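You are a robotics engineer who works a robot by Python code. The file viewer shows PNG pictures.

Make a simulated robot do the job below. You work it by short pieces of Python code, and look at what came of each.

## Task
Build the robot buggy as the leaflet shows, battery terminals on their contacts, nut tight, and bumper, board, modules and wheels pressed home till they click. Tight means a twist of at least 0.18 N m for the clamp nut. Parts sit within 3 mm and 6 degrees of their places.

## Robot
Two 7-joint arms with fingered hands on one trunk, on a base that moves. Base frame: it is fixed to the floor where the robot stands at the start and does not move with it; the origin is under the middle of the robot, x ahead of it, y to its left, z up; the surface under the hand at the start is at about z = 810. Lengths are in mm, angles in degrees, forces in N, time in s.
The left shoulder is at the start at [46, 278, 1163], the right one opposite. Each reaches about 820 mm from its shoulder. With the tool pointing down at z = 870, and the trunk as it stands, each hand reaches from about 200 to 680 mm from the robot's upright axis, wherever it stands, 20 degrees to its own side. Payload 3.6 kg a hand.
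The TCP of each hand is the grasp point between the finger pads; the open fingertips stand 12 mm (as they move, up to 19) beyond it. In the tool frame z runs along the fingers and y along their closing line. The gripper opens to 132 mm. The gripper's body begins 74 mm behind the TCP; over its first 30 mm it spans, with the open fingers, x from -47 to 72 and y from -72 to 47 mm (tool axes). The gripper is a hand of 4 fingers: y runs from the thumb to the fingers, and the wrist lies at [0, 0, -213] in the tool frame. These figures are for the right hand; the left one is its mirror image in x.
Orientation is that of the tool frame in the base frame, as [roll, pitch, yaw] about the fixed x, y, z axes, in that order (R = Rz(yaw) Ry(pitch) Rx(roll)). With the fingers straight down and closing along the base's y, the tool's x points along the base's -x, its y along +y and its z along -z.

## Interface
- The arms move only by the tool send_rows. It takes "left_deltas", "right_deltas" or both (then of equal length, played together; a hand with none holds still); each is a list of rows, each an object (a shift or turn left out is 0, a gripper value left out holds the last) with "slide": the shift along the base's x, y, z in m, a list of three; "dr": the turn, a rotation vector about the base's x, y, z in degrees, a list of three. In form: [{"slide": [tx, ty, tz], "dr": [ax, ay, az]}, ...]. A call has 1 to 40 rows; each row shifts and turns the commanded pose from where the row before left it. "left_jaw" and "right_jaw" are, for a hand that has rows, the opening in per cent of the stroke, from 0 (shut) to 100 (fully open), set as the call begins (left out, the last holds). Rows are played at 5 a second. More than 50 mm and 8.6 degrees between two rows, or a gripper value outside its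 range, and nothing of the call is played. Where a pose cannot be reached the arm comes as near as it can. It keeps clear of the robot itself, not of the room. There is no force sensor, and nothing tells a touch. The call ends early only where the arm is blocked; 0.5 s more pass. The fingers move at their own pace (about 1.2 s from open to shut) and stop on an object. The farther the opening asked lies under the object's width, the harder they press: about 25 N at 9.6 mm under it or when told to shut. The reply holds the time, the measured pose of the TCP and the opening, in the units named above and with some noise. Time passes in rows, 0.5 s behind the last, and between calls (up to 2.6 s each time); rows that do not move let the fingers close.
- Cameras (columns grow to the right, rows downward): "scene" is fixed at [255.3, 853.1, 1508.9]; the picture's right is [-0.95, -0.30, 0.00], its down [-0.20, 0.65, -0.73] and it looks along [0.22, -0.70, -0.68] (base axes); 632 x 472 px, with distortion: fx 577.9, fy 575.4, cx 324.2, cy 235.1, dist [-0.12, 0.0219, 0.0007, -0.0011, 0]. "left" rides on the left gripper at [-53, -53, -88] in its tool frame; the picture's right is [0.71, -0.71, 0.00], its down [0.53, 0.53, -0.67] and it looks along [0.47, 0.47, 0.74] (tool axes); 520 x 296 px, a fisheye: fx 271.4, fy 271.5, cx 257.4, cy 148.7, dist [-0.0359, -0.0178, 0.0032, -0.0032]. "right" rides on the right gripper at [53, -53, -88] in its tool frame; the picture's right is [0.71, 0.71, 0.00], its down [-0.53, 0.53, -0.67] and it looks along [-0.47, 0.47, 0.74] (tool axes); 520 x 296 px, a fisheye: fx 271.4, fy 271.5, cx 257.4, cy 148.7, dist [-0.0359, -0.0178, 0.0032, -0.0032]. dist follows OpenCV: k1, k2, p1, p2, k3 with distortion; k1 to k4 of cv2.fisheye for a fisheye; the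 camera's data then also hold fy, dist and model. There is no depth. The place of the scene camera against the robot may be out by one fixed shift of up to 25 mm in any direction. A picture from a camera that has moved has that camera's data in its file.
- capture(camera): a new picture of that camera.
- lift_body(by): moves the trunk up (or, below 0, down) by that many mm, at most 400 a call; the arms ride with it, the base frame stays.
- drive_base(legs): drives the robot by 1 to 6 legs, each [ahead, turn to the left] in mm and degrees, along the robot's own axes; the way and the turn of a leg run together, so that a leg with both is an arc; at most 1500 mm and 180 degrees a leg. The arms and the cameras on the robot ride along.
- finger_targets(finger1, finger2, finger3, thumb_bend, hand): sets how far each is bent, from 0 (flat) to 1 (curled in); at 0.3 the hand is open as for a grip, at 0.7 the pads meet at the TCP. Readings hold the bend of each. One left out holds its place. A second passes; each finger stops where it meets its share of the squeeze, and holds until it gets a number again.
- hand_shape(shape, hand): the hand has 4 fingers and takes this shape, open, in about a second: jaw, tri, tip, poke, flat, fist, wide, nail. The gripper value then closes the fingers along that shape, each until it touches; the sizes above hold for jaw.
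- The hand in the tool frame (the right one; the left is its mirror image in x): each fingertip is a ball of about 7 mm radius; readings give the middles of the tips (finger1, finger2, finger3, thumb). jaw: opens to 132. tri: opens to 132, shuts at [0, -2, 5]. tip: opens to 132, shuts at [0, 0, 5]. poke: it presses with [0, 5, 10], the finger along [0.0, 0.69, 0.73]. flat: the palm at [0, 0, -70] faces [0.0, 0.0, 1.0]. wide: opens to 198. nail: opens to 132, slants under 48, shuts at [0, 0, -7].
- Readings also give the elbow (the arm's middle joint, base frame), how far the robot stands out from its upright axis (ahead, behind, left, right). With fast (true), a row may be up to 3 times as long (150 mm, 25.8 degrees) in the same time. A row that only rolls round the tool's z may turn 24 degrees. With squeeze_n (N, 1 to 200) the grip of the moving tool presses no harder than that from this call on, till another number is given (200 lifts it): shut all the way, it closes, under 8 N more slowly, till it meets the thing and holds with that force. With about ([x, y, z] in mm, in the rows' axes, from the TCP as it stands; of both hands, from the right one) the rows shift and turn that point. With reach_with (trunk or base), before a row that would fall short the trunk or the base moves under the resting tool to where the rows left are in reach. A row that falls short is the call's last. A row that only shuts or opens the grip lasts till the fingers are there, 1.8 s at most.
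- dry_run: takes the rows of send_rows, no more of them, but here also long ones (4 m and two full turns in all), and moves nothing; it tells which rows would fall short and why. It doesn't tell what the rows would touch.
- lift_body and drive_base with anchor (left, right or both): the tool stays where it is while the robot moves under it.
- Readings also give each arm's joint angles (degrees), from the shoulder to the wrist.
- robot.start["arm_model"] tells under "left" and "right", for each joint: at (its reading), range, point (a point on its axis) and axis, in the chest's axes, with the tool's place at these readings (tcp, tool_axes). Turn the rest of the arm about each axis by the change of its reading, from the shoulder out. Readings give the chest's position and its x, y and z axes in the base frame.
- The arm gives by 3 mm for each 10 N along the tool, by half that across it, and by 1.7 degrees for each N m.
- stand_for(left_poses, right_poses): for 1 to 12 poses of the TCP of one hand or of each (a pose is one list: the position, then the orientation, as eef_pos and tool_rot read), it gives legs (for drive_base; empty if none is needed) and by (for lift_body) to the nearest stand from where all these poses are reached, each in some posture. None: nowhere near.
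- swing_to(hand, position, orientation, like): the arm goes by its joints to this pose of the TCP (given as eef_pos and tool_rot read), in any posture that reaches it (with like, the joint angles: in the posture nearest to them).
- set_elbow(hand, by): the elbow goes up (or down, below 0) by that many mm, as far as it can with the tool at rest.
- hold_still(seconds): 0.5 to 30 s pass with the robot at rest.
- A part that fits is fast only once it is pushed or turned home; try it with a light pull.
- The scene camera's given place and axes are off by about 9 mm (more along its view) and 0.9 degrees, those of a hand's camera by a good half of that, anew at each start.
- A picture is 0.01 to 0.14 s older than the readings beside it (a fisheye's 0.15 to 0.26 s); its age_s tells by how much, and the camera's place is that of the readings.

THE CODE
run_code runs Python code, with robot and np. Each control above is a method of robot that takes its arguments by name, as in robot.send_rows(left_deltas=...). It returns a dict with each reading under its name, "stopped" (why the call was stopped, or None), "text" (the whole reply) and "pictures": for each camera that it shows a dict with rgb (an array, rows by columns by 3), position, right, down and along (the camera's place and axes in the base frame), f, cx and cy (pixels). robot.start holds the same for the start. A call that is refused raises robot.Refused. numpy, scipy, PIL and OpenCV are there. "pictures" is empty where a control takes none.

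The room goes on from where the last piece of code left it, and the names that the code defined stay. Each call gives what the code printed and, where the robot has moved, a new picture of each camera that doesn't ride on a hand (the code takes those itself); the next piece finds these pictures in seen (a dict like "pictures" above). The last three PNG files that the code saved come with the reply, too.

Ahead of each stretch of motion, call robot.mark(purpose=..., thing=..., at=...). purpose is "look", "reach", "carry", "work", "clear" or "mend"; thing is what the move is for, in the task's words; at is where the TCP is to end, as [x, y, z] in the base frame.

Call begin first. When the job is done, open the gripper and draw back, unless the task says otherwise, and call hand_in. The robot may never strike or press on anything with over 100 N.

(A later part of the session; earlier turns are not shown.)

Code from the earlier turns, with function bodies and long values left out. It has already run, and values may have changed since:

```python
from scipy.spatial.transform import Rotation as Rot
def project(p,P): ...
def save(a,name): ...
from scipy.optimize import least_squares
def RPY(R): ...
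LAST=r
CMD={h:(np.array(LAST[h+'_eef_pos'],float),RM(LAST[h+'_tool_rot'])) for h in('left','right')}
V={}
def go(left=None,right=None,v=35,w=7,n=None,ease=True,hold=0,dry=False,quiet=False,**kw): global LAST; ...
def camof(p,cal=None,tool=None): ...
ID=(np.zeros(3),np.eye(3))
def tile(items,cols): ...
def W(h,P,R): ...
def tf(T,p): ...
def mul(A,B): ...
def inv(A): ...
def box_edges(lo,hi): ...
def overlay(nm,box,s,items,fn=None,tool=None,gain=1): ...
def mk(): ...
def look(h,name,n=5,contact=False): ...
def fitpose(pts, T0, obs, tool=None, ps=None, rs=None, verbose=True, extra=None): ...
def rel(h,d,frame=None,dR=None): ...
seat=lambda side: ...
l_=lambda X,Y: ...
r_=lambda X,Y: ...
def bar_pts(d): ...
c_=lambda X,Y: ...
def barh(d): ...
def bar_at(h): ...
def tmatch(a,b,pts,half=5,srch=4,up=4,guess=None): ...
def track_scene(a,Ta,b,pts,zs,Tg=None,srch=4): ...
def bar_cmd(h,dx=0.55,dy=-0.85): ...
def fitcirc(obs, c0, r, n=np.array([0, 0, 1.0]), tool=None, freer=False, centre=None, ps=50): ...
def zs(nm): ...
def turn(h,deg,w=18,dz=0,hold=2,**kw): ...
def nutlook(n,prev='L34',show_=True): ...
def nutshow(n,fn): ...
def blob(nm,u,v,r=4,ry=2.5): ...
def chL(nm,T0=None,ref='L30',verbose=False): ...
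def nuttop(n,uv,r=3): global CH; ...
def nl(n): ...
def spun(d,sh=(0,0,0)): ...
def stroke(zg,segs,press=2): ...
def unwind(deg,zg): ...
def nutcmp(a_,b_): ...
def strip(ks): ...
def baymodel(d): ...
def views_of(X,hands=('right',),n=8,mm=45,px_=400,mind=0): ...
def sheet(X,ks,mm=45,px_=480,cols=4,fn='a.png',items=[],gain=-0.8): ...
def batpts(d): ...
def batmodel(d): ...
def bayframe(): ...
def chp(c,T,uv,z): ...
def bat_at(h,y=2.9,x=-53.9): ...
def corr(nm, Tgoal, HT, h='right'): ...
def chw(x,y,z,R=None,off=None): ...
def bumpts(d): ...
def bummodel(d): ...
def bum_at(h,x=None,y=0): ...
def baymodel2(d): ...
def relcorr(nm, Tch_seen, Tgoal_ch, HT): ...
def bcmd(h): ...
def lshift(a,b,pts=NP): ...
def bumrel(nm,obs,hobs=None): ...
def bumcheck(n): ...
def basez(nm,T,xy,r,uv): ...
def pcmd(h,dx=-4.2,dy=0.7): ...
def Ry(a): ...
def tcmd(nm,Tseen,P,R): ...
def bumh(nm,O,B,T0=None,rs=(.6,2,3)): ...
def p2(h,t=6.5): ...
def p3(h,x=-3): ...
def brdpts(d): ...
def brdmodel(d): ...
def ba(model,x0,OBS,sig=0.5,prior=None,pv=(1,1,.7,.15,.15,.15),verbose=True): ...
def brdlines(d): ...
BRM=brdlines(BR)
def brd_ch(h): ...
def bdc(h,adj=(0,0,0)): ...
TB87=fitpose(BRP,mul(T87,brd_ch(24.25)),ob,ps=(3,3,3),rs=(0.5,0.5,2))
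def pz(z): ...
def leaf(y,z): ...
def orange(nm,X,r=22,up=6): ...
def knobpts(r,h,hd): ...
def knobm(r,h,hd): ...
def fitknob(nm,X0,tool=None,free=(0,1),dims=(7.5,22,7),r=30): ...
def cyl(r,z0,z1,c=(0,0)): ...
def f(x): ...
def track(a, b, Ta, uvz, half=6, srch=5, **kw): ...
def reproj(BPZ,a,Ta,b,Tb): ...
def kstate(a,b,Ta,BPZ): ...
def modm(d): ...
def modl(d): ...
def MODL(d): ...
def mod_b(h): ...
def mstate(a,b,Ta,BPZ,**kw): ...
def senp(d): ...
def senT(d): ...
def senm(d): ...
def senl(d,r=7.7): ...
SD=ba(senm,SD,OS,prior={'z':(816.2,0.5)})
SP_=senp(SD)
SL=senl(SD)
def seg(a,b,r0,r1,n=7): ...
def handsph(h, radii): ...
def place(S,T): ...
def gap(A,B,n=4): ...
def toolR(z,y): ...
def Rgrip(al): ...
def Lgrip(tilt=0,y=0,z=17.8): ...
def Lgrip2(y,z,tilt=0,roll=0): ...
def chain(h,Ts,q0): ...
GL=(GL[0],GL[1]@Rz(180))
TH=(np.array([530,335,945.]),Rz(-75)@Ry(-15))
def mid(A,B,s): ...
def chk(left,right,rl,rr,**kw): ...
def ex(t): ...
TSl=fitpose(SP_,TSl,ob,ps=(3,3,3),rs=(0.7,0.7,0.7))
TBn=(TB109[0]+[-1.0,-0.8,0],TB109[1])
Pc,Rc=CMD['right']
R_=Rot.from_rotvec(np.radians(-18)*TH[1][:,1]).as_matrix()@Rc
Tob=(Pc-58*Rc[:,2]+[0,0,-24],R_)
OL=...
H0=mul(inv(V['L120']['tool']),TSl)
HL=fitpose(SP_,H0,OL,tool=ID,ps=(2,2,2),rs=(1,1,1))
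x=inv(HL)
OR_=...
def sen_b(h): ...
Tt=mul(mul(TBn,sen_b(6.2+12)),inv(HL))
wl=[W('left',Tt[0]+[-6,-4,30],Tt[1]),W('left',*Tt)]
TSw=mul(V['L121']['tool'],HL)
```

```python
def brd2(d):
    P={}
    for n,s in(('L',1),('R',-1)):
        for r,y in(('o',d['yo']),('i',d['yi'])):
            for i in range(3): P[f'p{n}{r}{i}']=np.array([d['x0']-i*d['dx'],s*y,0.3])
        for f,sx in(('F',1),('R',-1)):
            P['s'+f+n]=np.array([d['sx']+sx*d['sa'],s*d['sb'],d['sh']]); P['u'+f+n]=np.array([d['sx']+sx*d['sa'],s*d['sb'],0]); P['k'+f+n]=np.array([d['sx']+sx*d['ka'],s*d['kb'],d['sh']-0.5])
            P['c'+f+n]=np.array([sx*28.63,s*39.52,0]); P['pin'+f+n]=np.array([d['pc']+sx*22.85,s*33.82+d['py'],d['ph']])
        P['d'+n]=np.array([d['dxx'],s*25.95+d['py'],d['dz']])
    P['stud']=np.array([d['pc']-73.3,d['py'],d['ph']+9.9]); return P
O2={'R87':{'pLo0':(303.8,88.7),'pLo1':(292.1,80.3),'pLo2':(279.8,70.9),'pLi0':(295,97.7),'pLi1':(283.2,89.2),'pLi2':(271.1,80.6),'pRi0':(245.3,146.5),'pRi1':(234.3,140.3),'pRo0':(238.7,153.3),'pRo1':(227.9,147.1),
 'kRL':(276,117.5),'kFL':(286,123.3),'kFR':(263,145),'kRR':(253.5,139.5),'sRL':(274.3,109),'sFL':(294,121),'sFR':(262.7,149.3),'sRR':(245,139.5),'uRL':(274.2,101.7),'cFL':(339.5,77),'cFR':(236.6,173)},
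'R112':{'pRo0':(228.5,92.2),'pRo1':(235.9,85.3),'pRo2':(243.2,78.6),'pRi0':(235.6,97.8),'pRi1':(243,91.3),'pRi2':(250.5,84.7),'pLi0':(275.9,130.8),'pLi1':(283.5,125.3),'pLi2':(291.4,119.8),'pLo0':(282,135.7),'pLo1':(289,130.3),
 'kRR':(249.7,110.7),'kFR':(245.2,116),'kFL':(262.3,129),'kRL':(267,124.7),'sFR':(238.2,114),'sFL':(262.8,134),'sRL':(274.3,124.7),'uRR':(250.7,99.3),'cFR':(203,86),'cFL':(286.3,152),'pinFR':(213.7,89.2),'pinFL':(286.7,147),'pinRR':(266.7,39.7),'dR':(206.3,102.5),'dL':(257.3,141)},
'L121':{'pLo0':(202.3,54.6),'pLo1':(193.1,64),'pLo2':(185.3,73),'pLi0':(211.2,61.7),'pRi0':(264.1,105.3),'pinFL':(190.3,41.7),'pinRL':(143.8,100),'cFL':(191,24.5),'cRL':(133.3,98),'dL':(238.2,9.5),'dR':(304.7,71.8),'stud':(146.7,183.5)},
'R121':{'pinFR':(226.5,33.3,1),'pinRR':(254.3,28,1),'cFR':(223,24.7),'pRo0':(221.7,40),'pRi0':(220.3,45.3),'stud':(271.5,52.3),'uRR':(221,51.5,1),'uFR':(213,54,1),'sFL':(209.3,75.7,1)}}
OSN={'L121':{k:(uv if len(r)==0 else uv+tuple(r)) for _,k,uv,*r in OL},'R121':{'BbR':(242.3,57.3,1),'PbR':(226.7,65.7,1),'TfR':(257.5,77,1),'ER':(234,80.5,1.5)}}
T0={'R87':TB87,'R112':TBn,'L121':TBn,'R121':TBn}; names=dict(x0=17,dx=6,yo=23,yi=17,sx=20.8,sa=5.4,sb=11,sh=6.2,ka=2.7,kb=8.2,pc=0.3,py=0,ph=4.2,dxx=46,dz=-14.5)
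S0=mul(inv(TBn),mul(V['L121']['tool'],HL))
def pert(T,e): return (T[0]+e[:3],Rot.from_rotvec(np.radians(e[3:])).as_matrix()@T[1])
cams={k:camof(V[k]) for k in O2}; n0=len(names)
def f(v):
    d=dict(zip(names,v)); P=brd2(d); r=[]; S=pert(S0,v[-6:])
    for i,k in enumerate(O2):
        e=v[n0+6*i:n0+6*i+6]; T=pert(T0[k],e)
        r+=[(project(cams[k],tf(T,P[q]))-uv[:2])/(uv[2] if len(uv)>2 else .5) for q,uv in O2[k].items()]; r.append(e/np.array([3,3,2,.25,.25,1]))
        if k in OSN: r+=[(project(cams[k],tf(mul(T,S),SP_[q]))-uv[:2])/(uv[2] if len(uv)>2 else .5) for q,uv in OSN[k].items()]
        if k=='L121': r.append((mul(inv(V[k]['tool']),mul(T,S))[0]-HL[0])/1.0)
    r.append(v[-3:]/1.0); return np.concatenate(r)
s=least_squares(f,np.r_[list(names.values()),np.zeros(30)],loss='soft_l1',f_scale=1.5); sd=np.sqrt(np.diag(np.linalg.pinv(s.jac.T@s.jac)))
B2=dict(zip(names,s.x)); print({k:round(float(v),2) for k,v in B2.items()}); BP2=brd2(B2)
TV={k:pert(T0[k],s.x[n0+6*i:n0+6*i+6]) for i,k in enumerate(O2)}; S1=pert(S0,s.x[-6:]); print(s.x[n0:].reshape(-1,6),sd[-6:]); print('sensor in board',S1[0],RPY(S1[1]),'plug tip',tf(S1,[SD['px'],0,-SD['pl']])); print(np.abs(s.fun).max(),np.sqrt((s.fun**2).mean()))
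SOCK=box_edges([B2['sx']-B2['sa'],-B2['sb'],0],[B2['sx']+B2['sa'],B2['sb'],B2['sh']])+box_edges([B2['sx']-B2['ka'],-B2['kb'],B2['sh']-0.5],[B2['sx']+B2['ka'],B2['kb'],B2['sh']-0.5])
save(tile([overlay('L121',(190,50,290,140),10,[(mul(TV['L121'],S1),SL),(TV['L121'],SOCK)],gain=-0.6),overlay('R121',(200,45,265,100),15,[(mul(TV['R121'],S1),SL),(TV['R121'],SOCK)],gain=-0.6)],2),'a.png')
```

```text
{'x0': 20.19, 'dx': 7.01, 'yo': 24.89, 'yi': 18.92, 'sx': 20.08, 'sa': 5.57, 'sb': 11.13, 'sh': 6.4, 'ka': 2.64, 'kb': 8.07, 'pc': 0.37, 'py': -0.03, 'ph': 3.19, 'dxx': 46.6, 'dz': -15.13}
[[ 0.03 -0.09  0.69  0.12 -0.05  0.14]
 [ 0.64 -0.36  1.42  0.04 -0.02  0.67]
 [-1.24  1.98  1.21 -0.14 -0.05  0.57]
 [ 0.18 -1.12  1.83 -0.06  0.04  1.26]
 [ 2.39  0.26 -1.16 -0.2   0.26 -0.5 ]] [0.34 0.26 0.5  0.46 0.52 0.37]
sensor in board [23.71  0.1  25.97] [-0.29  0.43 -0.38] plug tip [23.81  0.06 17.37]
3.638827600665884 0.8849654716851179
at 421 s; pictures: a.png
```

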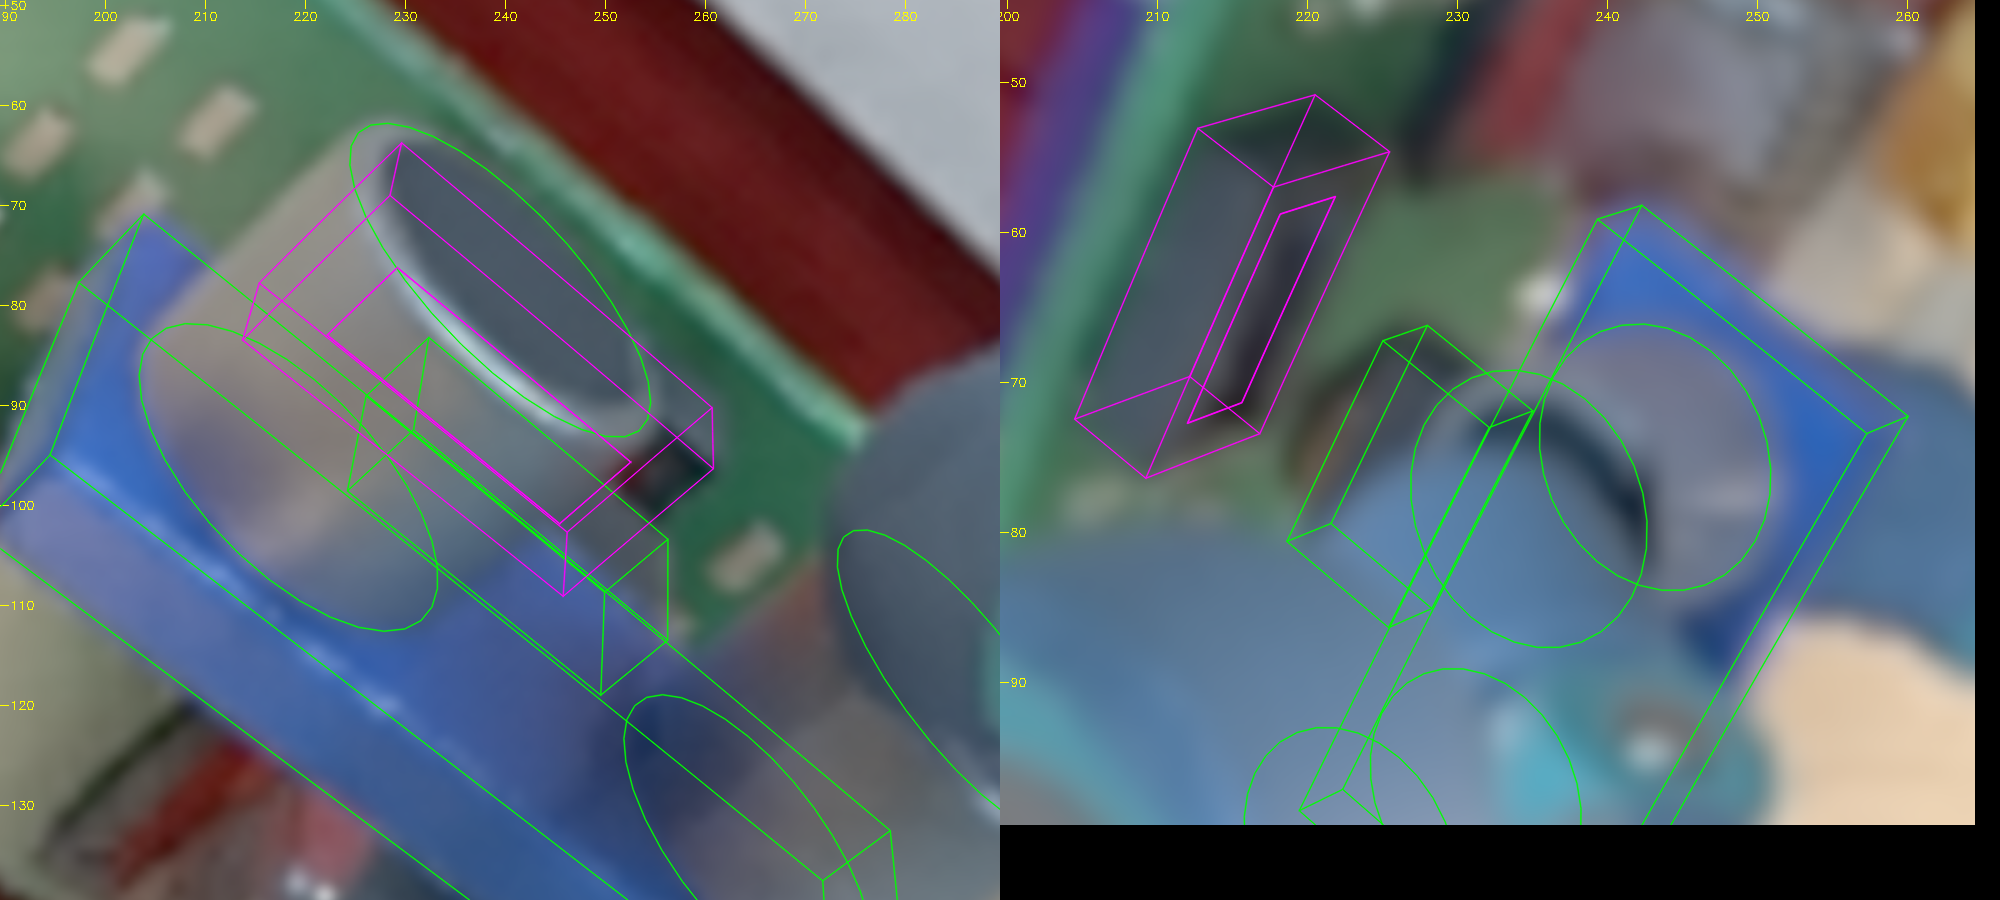

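```python
TB121=TV['L121']; HL=mul(inv(V['L121']['tool']),mul(TB121,S1))
def sen_b(h): return (np.array([B2['sx']-SD['px'],0,h+SD['pl']]),np.eye(3))
g=relcorr('L121',TB121,sen_b(8.6),HL); print(g[0]-CMD['left'][0],RPY(g[1]))
go(left=[g],n=4,hold=3)
look('right','R122',n=10); look('left','L122'); print(zs('L122'))
LPZ=[(202.3,54.6,0.3),(193.1,64,0.3),(185.3,73,0.3),(190.3,40,2),(192,24,0),(144.5,98,2),(238.2,9.5,-15),(304.7,71.8,-15),(146.7,183.5,13.1),(211.2,61.7,0.3)]
TB122=track('L121','L122',TB121,LPZ)
def sstate(b,Tb):
    x=mul(inv(Tb),mul(V[b]['tool'],HL)); print('plug tip',tf(x,[SD['px'],0,-SD['pl']]),RPY(x[1]),'board rpy',RPY(Tb[1]),'in hand',lshift('L121',b,[(230,66),(250,89),(276,163),(192,99)])); return x
S2=sstate('L122',TB122)
save(tile([overlay('L122',(190,50,290,140),10,[(mul(TB122,S2),SL),(TB122,SOCK)],gain=-0.6),overlay('R122',(200,45,265,100),15,[(mul(TV['R121'],S2),SL),(TV['R121'],SOCK)],gain=-0.6)],2),'a.png')
save(overlay('R122',(200,45,255,90),24,[],gain=-0.45),'b.png')
```

```text
[-1.51  3.54 -8.77] [-179.3     0.37 -158.33]
left: pos [565.5 384.  888.4] err [-0.41  0.91  2.36] rot err [0.25 0.17 0.13] open 12.9 bend [0.28, 0.66, 0.28, 0.66] q [84.3, 19.9, -75.7, 76.2, -95.7, 84.8, -4.8]
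[886.04  -0.09  -0.48   2.96  -0.41   0.91   2.36   0.32   0.1    0.06]
d [ 0.38 -0.46  0.05  0.11 -0.02 -0.06] +- [0.12 0.14 0.29 0.18 0.22 0.13]
res [(0, [0.0, -0.1]), (1, [-0.6, 0.1]), (2, [0.1, -0.1]), (3, [0.1, 0.2]), (4, [-0.2, -0.3]), (5, [0.1, -0.0]), (6, [0.2, 0.3]), (7, [0.1, -0.0]), (8, [0.1, -0.0])]
plug tip [19.1   0.08  8.83] [0.05 0.07 0.01] board rpy [  0.09   0.05 -68.97] in hand [[-0.25, 0.4, 0.99], [-0.66, 0.48, 0.98], [-0.51, 0.34, 0.99], [-0.24, 0.05, 0.97]]
at 423 s; pictures: scene, a.png, b.png
```

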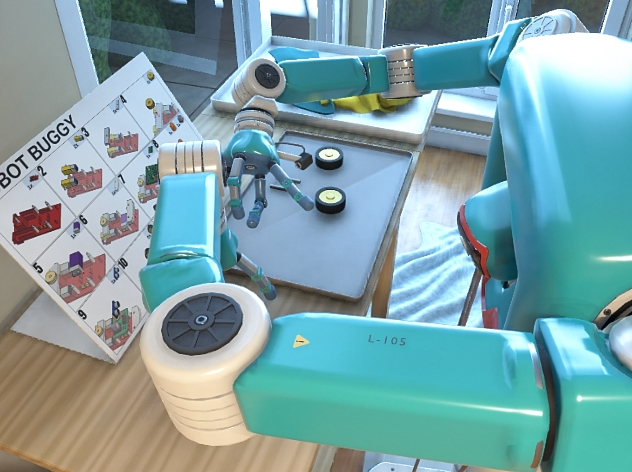

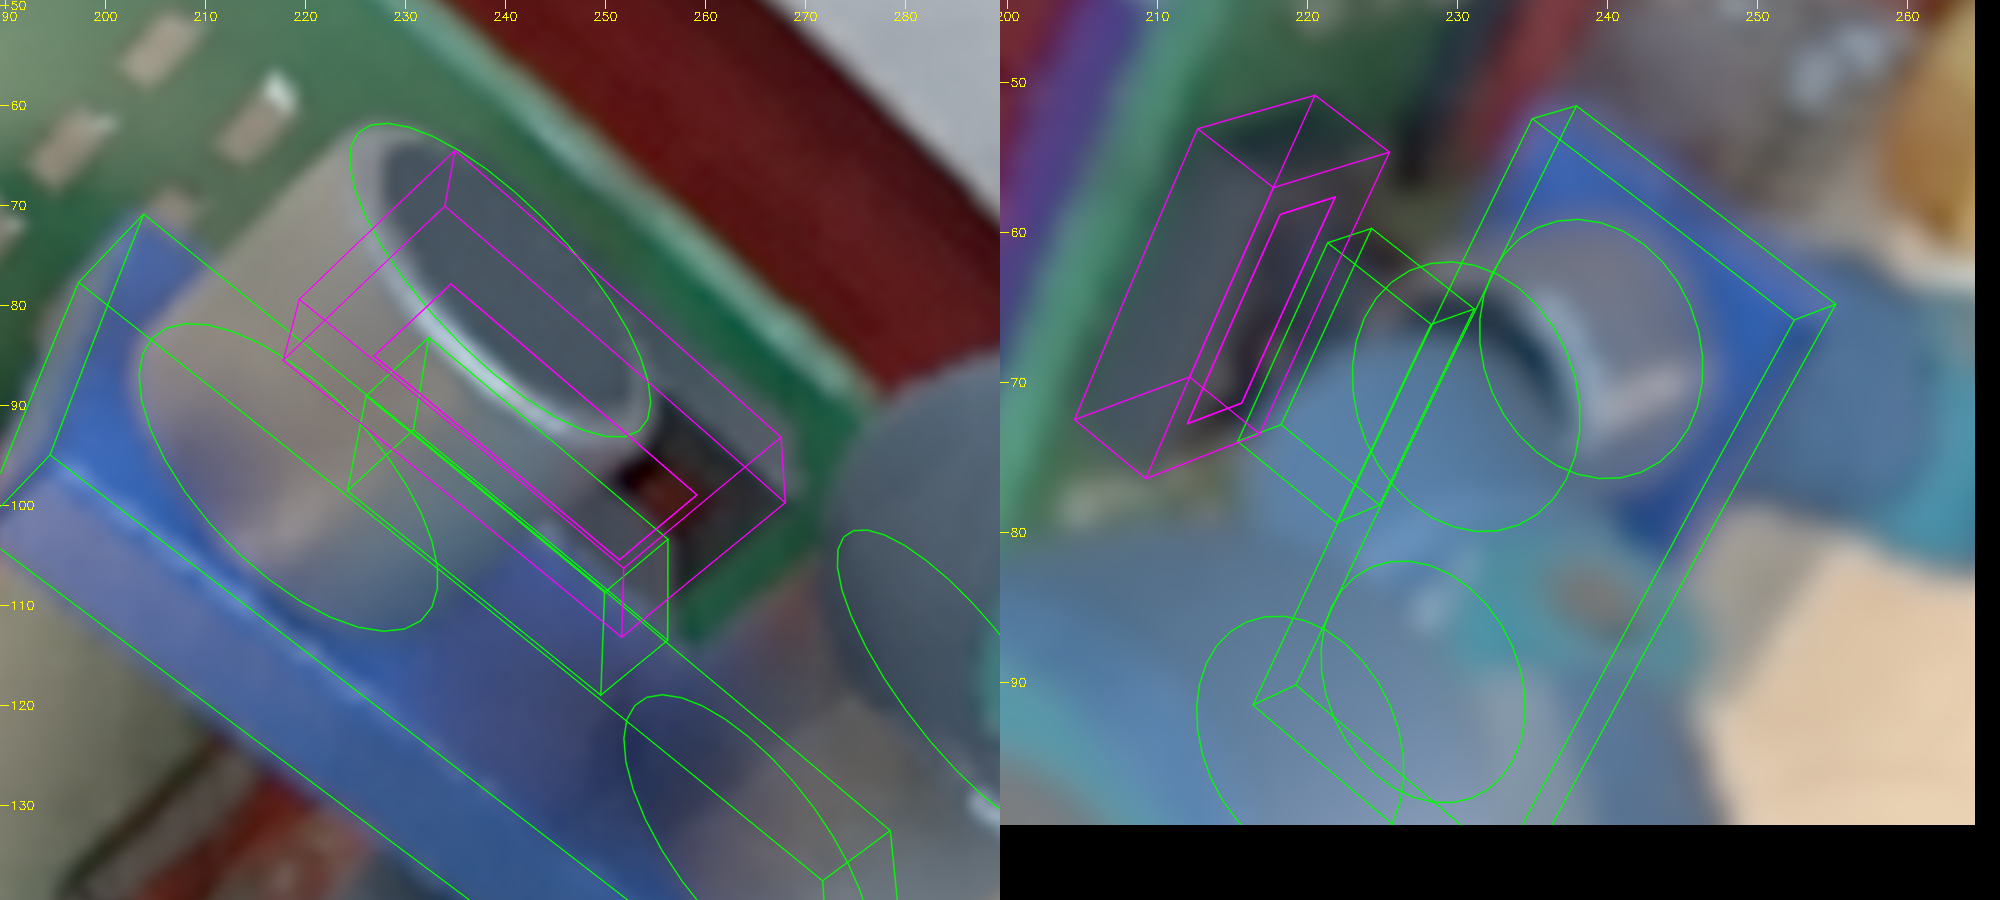

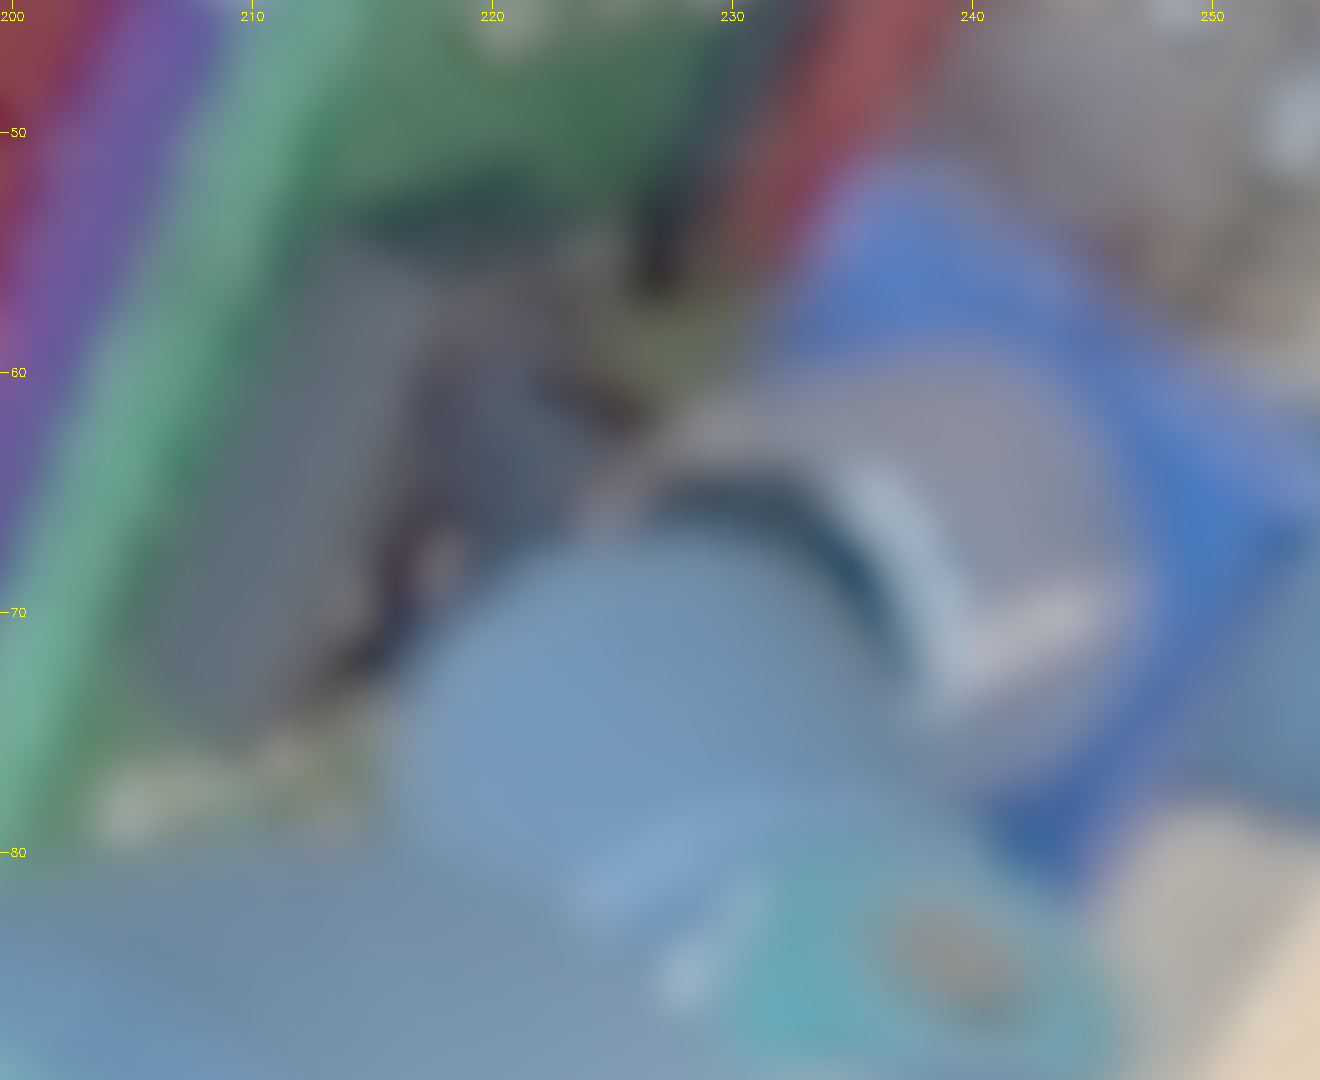

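```python
d=TB122[1]@np.array([1.1,0,0])
go(left=[rel('left',d+[0,0,-0.7]),rel('left',d+[0,0,-6.5])],v=1.3,hold=2)
look('right','R123',n=10); look('left','L123'); print(zs('L123'))
LPZ=reproj(LPZ,'L121',TB121,'L122',TB122)
TB123=track('L122','L123',TB122,LPZ,ps=(3,3,4)); S3=sstate('L123',TB123)
RP3=[(226,33),(254,28),(222,40),(271,52),(213,54)]
print(lshift('R122','R123',RP3))
save(tile([overlay('L123',(190,50,290,140),10,[(mul(TB123,S3),SL),(TB123,SOCK)],gain=-0.6),overlay('R123',(200,40,265,95),15,[],gain=-0.6)],2),'a.png')
```

```text
left: pos [565.8 382.2 882.1] err [-0.5   0.13  2.56] rot err [0.25 0.17 0.13] open 12.9 bend [0.27, 0.66, 0.28, 0.66] q [83.9, 19.3, -76.1, 75.6, -96.1, 84.2, -5.0]
[879.54   0.98  -1.63   2.38  -0.5    0.13   2.56   0.15   0.02   0.16]
d [ 0.39  0.22 -0.34 -0.06 -0.02  0.21] +- [0.13 0.16 0.35 0.21 0.23 0.17]
res [(0, [-0.4, 0.6]), (1, [0.4, -0.1]), (2, [0.1, -0.4]), (3, [0.3, -0.4]), (4, [-0.3, 0.1]), (5, [-0.1, 0.3]), (6, [0.1, 0.0]), (7, [-0.1, 0.0])]
plug tip [20.71 -0.3   2.48] [ 0.06 -0.06 -0.11] board rpy [  0.09  -0.01 -68.76] in hand [[-0.41, 0.48, 0.86], [-0.57, 0.53, 0.98], [-0.45, 0.35, 0.98], [0.09, -0.13, 0.84]]
[[0.01, -0.12, 0.99], [-0.22, -0.06, 0.98], [-0.06, 0.03, 0.94], [0.05, -0.08, 0.92], [0.05, -0.08, 0.99]]
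at 425 s; pictures: scene, a.png
```

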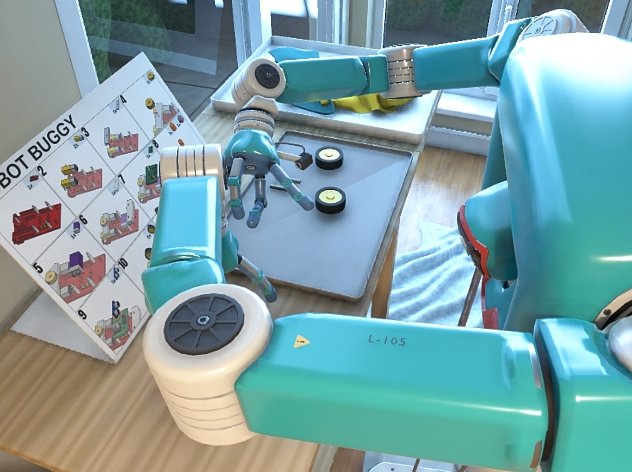

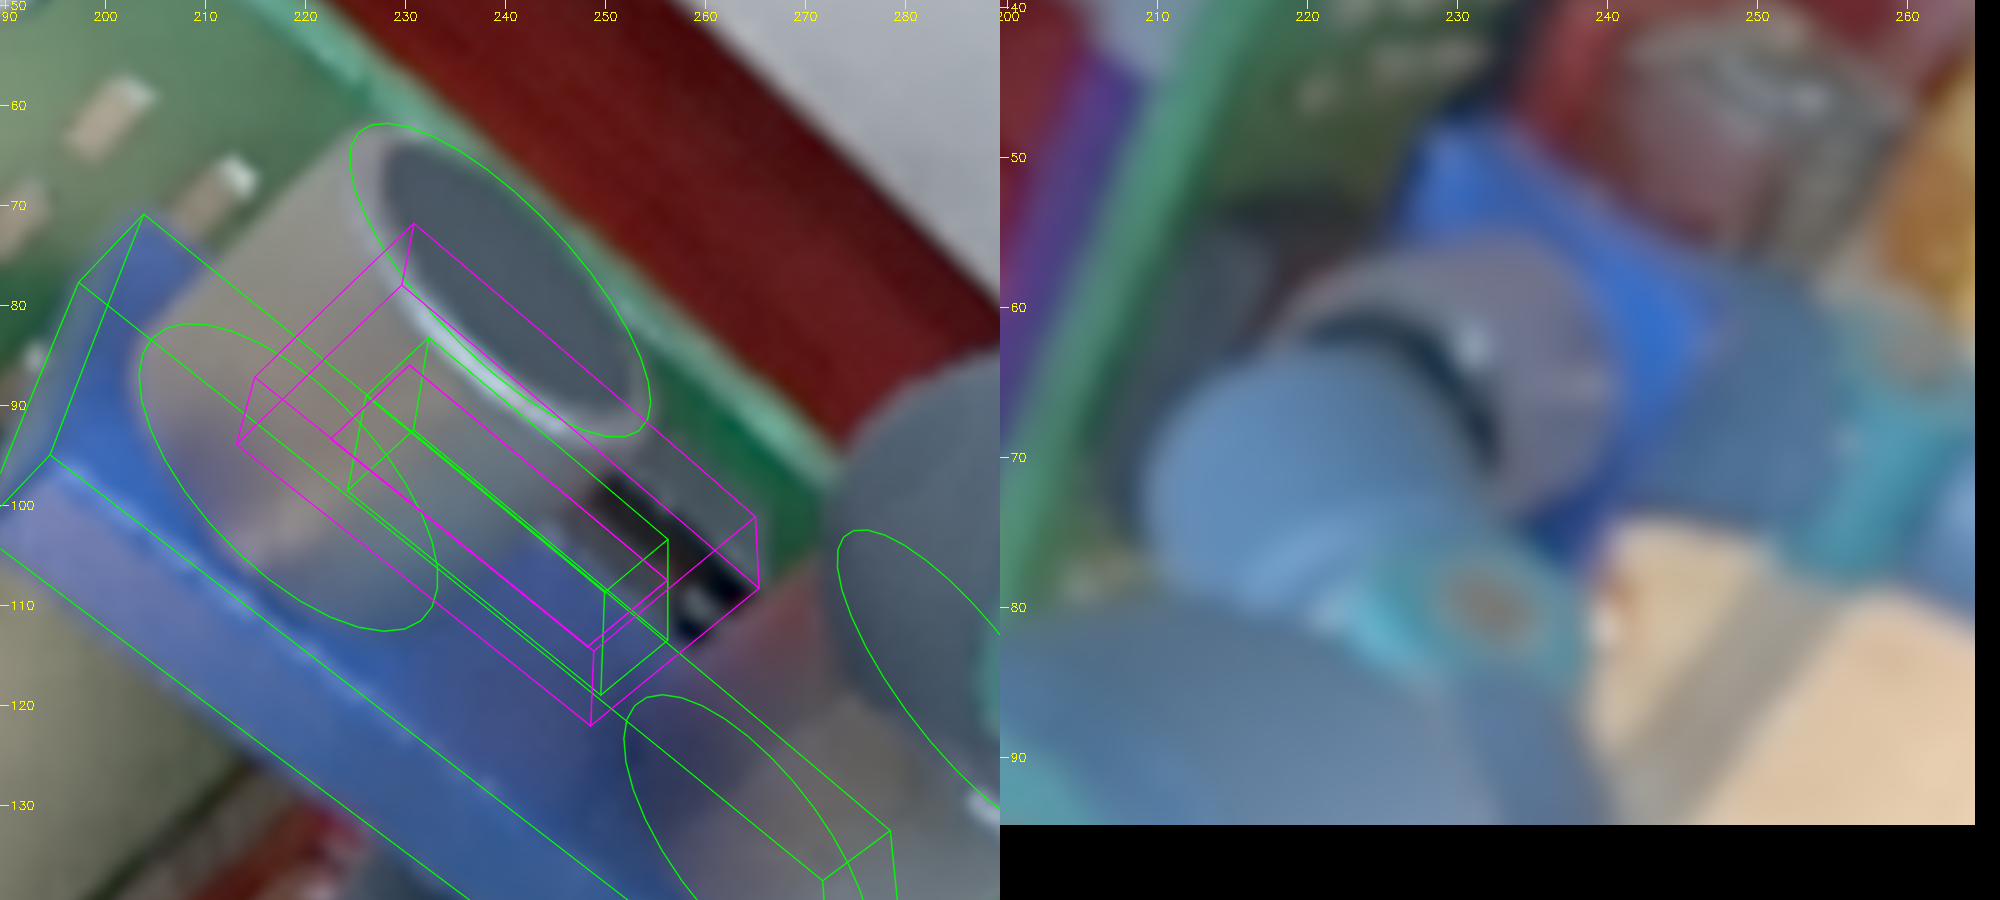

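```python
robot.mark(purpose='work',thing='sensor',at=[float(x) for x in CMD['left'][0]-[0,0,2]])
go(left=[rel('left',[0,0,-7])],v=1.6,hold=2,left_jaw=0,squeeze_n=22)
look('right','R124',n=10); look('left','L124',contact=True); print(zs('L124'),LAST['left_fingertips'])
LPZ=reproj(LPZ,'L122',TB122,'L123',TB123)
TB124=track('L123','L124',TB123,LPZ,ps=(3,3,4),rs=(1.5,1.5,1)); S4=sstate('L124',TB124)
print(lshift('R123','R124',RP3+[(229,50),(230,64)]))
save(tile([overlay('L124',(190,50,290,140),10,[(mul(TB124,S4),SL),(TB124,SOCK)],gain=-0.6),overlay('R124',(200,40,265,95),15,[],gain=-0.6)],2),'a.png')
```

```text
left: pos [566.6 381.5 876.9] err [ 0.3  -0.57  4.36] rot err [ 0.18 -0.18 -0.07] open 13.5 bend [0.28, 0.67, 0.28, 0.66] q [83.6, 19.1, -76.4, 75.4, -96.5, 83.8, -5.1]
[872.54  -0.48  -1.89   5.39   0.3   -0.57   4.36   0.24  -0.1    0.07] [[-75.5, 0.2, 3.9], [-0.3, 12.8, 4.5], [75.4, 0.6, 4.0], [0.6, -11.6, 3.7]]
d [-0.11 -0.63  0.33  0.16 -0.26 -0.07] +- [0.13 0.16 0.36 0.36 0.59 0.22]
res [(0, [0.2, -0.2]), (1, [-0.3, -0.0]), (2, [-0.3, 0.5]), (3, [0.2, -0.3]), (4, [0.0, 0.3]), (5, [0.1, -0.1]), (6, [0.0, 0.1]), (7, [0.1, -0.1])]
plug tip [20.96 -0.08 -1.12] [-0.09 -0.07 -0.12] board rpy [  0.39   0.05 -68.83] in hand [[-1.73, 2.69, 0.94], [-1.68, 3.17, 0.98], [-1.14, 3.25, 0.95], [-0.04, 0.74, 0.82]]
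[[-0.28, 0.07, 0.99], [-0.26, 0.27, 0.99], [-0.33, 0.09, 0.9], [-0.3, 0.7, 0.92], [0.0, 0.33, 0.99], [-1.85, -0.54, 0.96], [-2.85, -1.14, 0.94]]
at 427 s; pictures: scene, a.png
```

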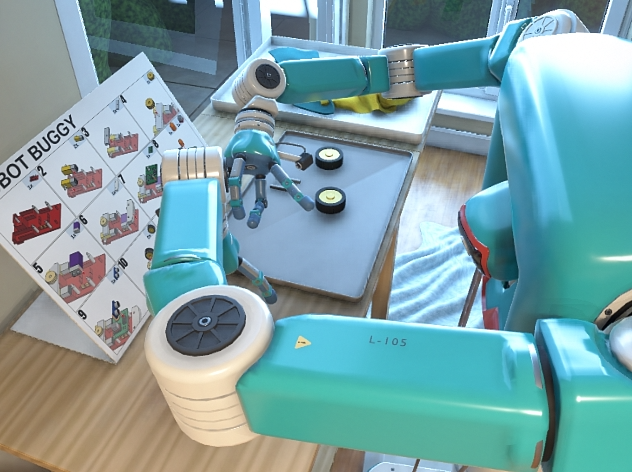

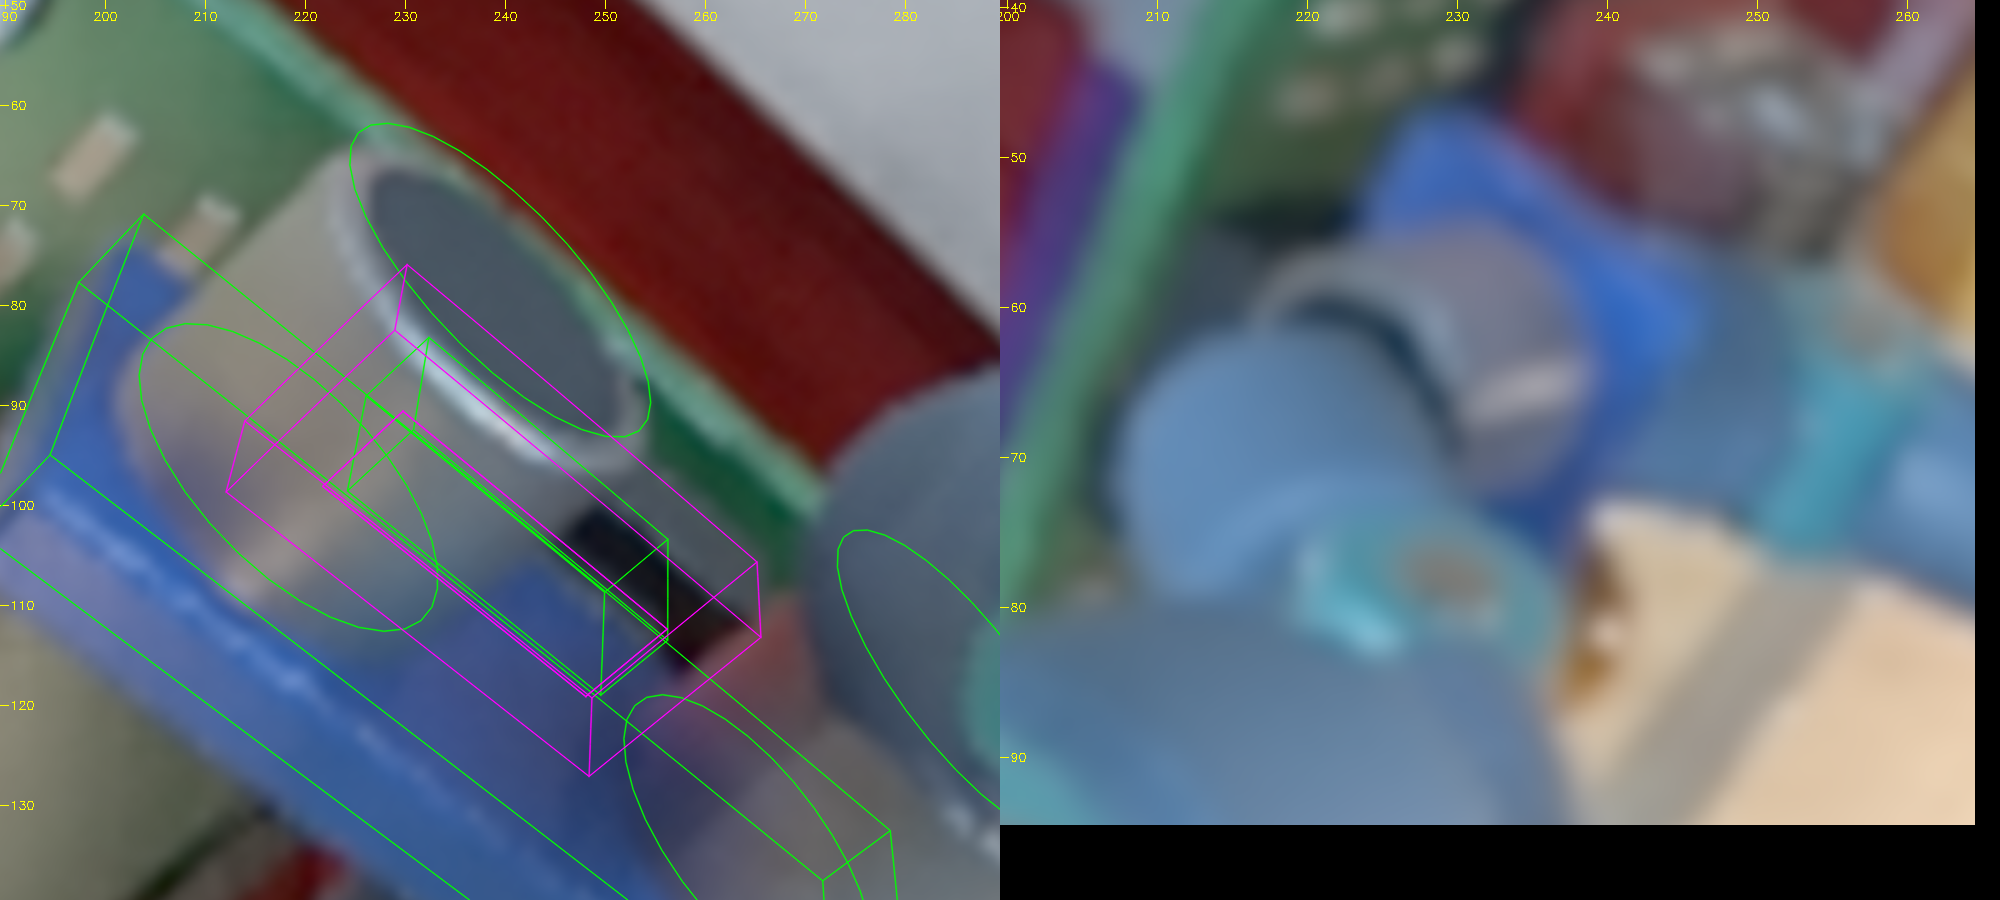

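```python
go(left=[rel('left',[0,0,-3.8])],v=1.3,hold=2)
look('right','R125',n=10); look('left','L125',contact=True); print(zs('L125'),LAST['left_fingertips'])
LPZ=reproj(LPZ,'L123',TB123,'L124',TB124)
TB125=track('L124','L125',TB124,LPZ,ps=(3,3,4),rs=(2,2,1)); S5=sstate('L125',TB125)
print(lshift('R124','R125',RP3+[(228,50),(228,63)]))
save(tile([overlay('L125',(190,50,290,140),10,[(mul(TB125,sen_b(0)),SL),(TB125,SOCK)],gain=-0.6),overlay('R125',(200,40,265,95),15,[],gain=-0.6)],2),'a.png')
```

```text
left: pos [563.6 380.6 878.4] err [-2.7  -1.47  9.66] rot err [ 0.21 -0.27 -0.07] open 13.7 bend [0.28, 0.67, 0.28, 0.66] q [83.5, 19.0, -76.4, 75.4, -96.7, 83.6, -5.0]
[868.74   0.17  -2.65   7.93  -2.7   -1.47   9.66   0.19  -0.3   -0.02] [[-75.5, 0.2, 3.9], [-0.1, 12.6, 4.0], [75.4, 0.6, 4.0], [0.6, -11.6, 3.7]]
d [-1.02 -0.72  0.86  0.41 -0.46  0.01] +- [0.12 0.14 0.27 0.24 0.44 0.16]
res [(0, [-0.1, -0.2]), (1, [-0.0, -0.0]), (2, [-0.0, 0.2]), (3, [0.0, 0.2]), (4, [0.1, 0.1]), (5, [0.3, -0.2]), (6, [0.1, 0.1]), (7, [0.1, -0.3]), (8, [-0.2, 0.1]), (9, [-0.3, -0.0])]
plug tip [21.08 -0.21 -1.75] [-0.5  -0.4  -0.23] board rpy [  0.97   0.26 -68.81] in hand [[-2.06, 3.94, 0.92], [-2.04, 4.55, 0.98], [-0.98, 4.47, 0.93], [-1.01, 3.24, 0.8]]
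[[-0.6, -0.31, 0.99], [-0.19, -0.29, 0.98], [-0.66, -0.33, 0.96], [0.72, -0.91, 0.9], [-0.55, -0.3, 0.99], [-0.41, -0.34, 0.99], [-0.85, -0.65, 0.91]]
at 428 s; pictures: scene, a.png
```

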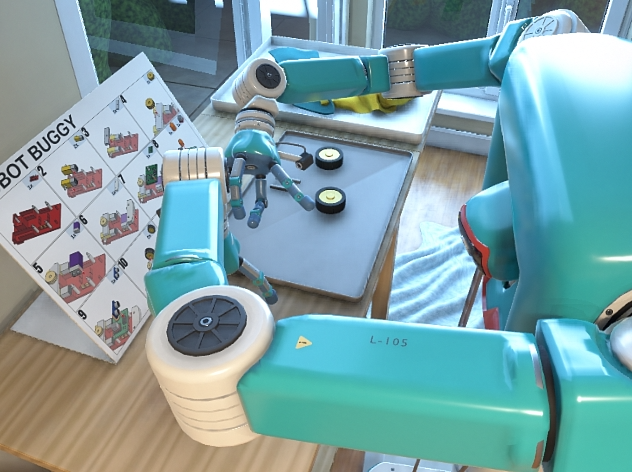

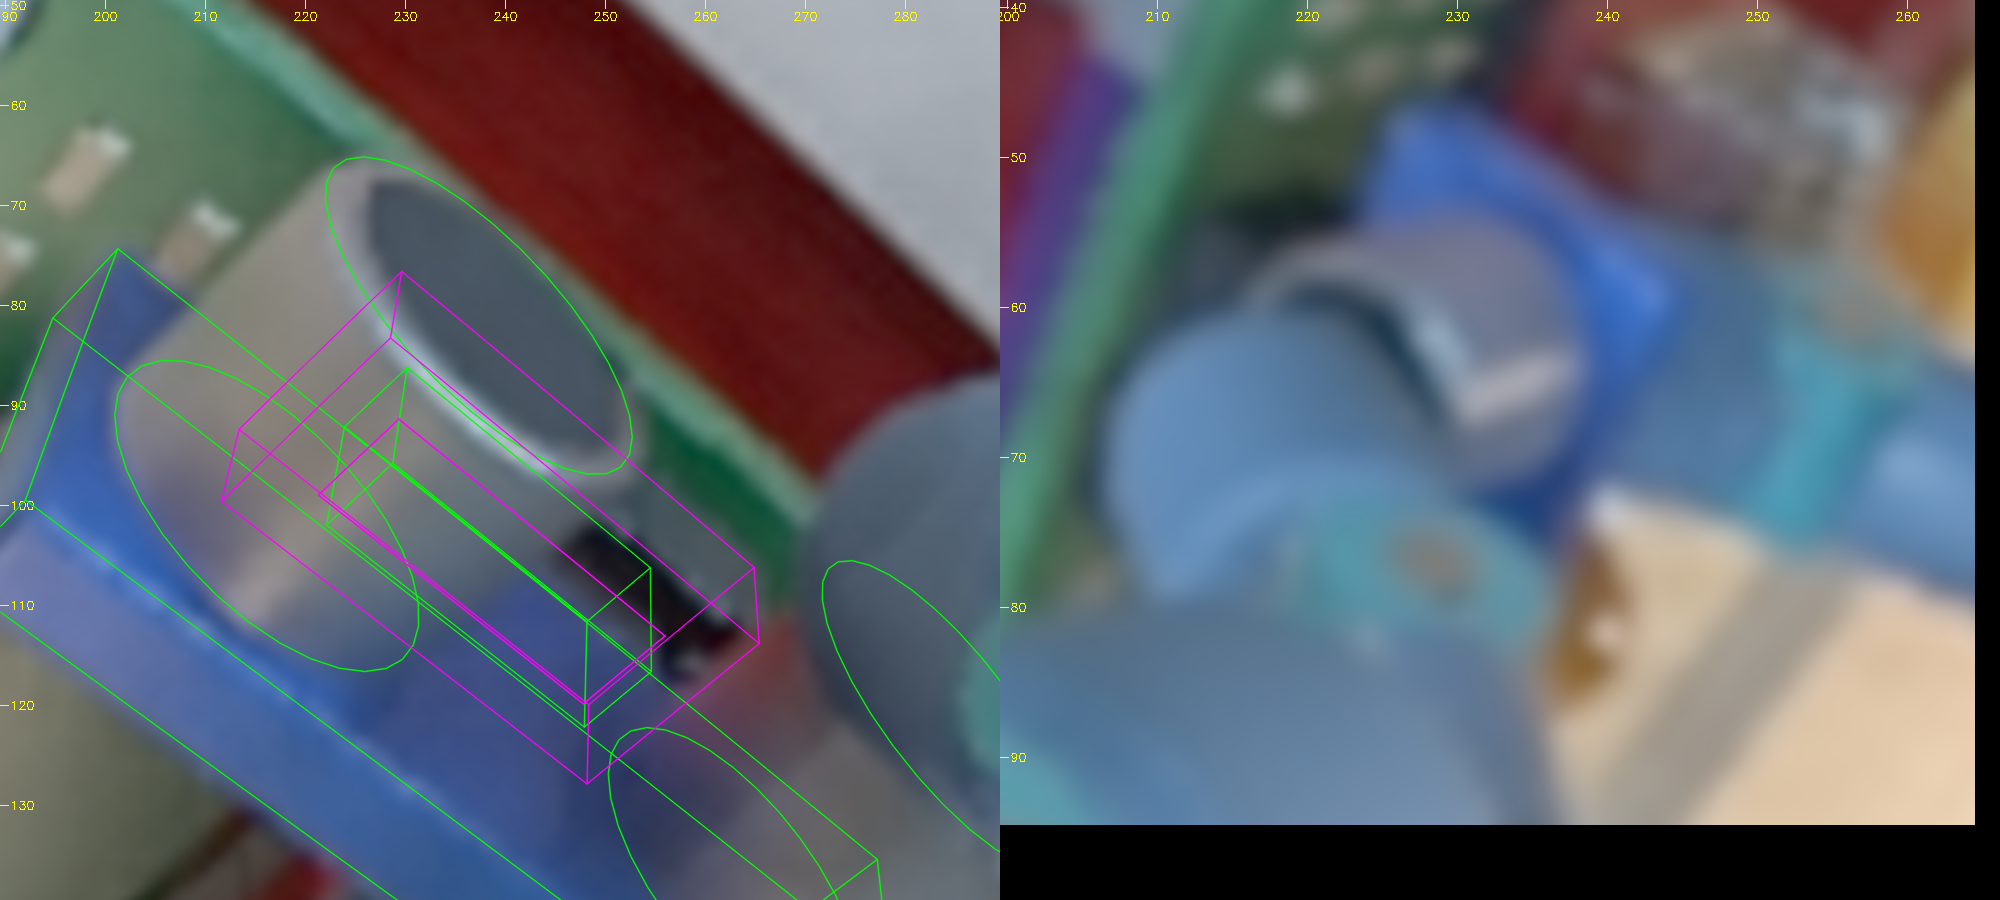

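```python
Pn,Rn=CMD['left'][0].copy(),CMD['left'][1].copy(); Pn[2]=875.0
go(left=[(Pn,Rn),(Pn+[0,0,5],Rn)],v=2.5,hold=2)
look('right','R126',n=10); look('left','L126'); print(zs('L126'),LAST['left_fingertips'])
LPZ=reproj(LPZ,'L124',TB124,'L125',TB125)
TB126=track('L125','L126',TB125,LPZ,srch=8,ps=(3,3,6),rs=(3,3,1)); S6=sstate('L126',TB126)
print(lshift('R125','R126',RP3+[(228,50),(228,63)]))
save(tile([overlay('L126',(190,50,290,140),10,[(mul(TB126,sen_b(0)),SL),(TB126,SOCK)],gain=-0.6),overlay('R126',(200,40,265,95),15,[],gain=-0.6)],2),'a.png')
```

```text
left: pos [565.2 379.7 882. ] err [-1.1  -2.37  2.  ] rot err [0.2  0.04 0.03] open 13.6 bend [0.28, 0.66, 0.28, 0.66] q [83.9, 19.3, -76.2, 75.7, -96.1, 84.1, -4.9]
[880.     0.32  -1.61   1.48  -1.1   -2.37   2.     0.15   0.07   0.14] [[-75.5, 0.2, 3.9], [-0.6, 13.9, 4.7], [75.4, 0.6, 4.0], [0.6, -11.6, 3.7]]
d [ 0.99  1.48  0.23 -2.52 -1.58 -0.98] +- [0.17 0.18 0.38 0.33 0.53 0.25]
res [(0, [-0.1, 0.1]), (1, [-0.1, -0.1]), (2, [-0.3, -0.5]), (3, [-0.0, 0.4]), (4, [0.1, 0.3]), (5, [-0.3, -1.4]), (6, [0.5, -0.3]), (7, [-0.3, 0.2]), (8, [3.9, 0.7])]
plug tip [20.84 -0.01  0.34] [-1.4   2.63  0.86] board rpy [  1.56  -2.65 -69.81] in hand [[-1.68, 2.02, 0.92], [-1.9, 2.31, 0.99], [-1.84, 1.74, 0.97], [-0.04, -0.33, 0.81]]
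[[2.91, 0.07, 0.99], [1.18, -0.3, 0.96], [2.41, -0.21, 0.89], [0.28, 0.14, 0.79], [2.21, -0.29, 0.97], [2.18, -0.08, 0.98], [2.78, 0.15, 0.95]]
at 430 s; pictures: scene, a.png
```

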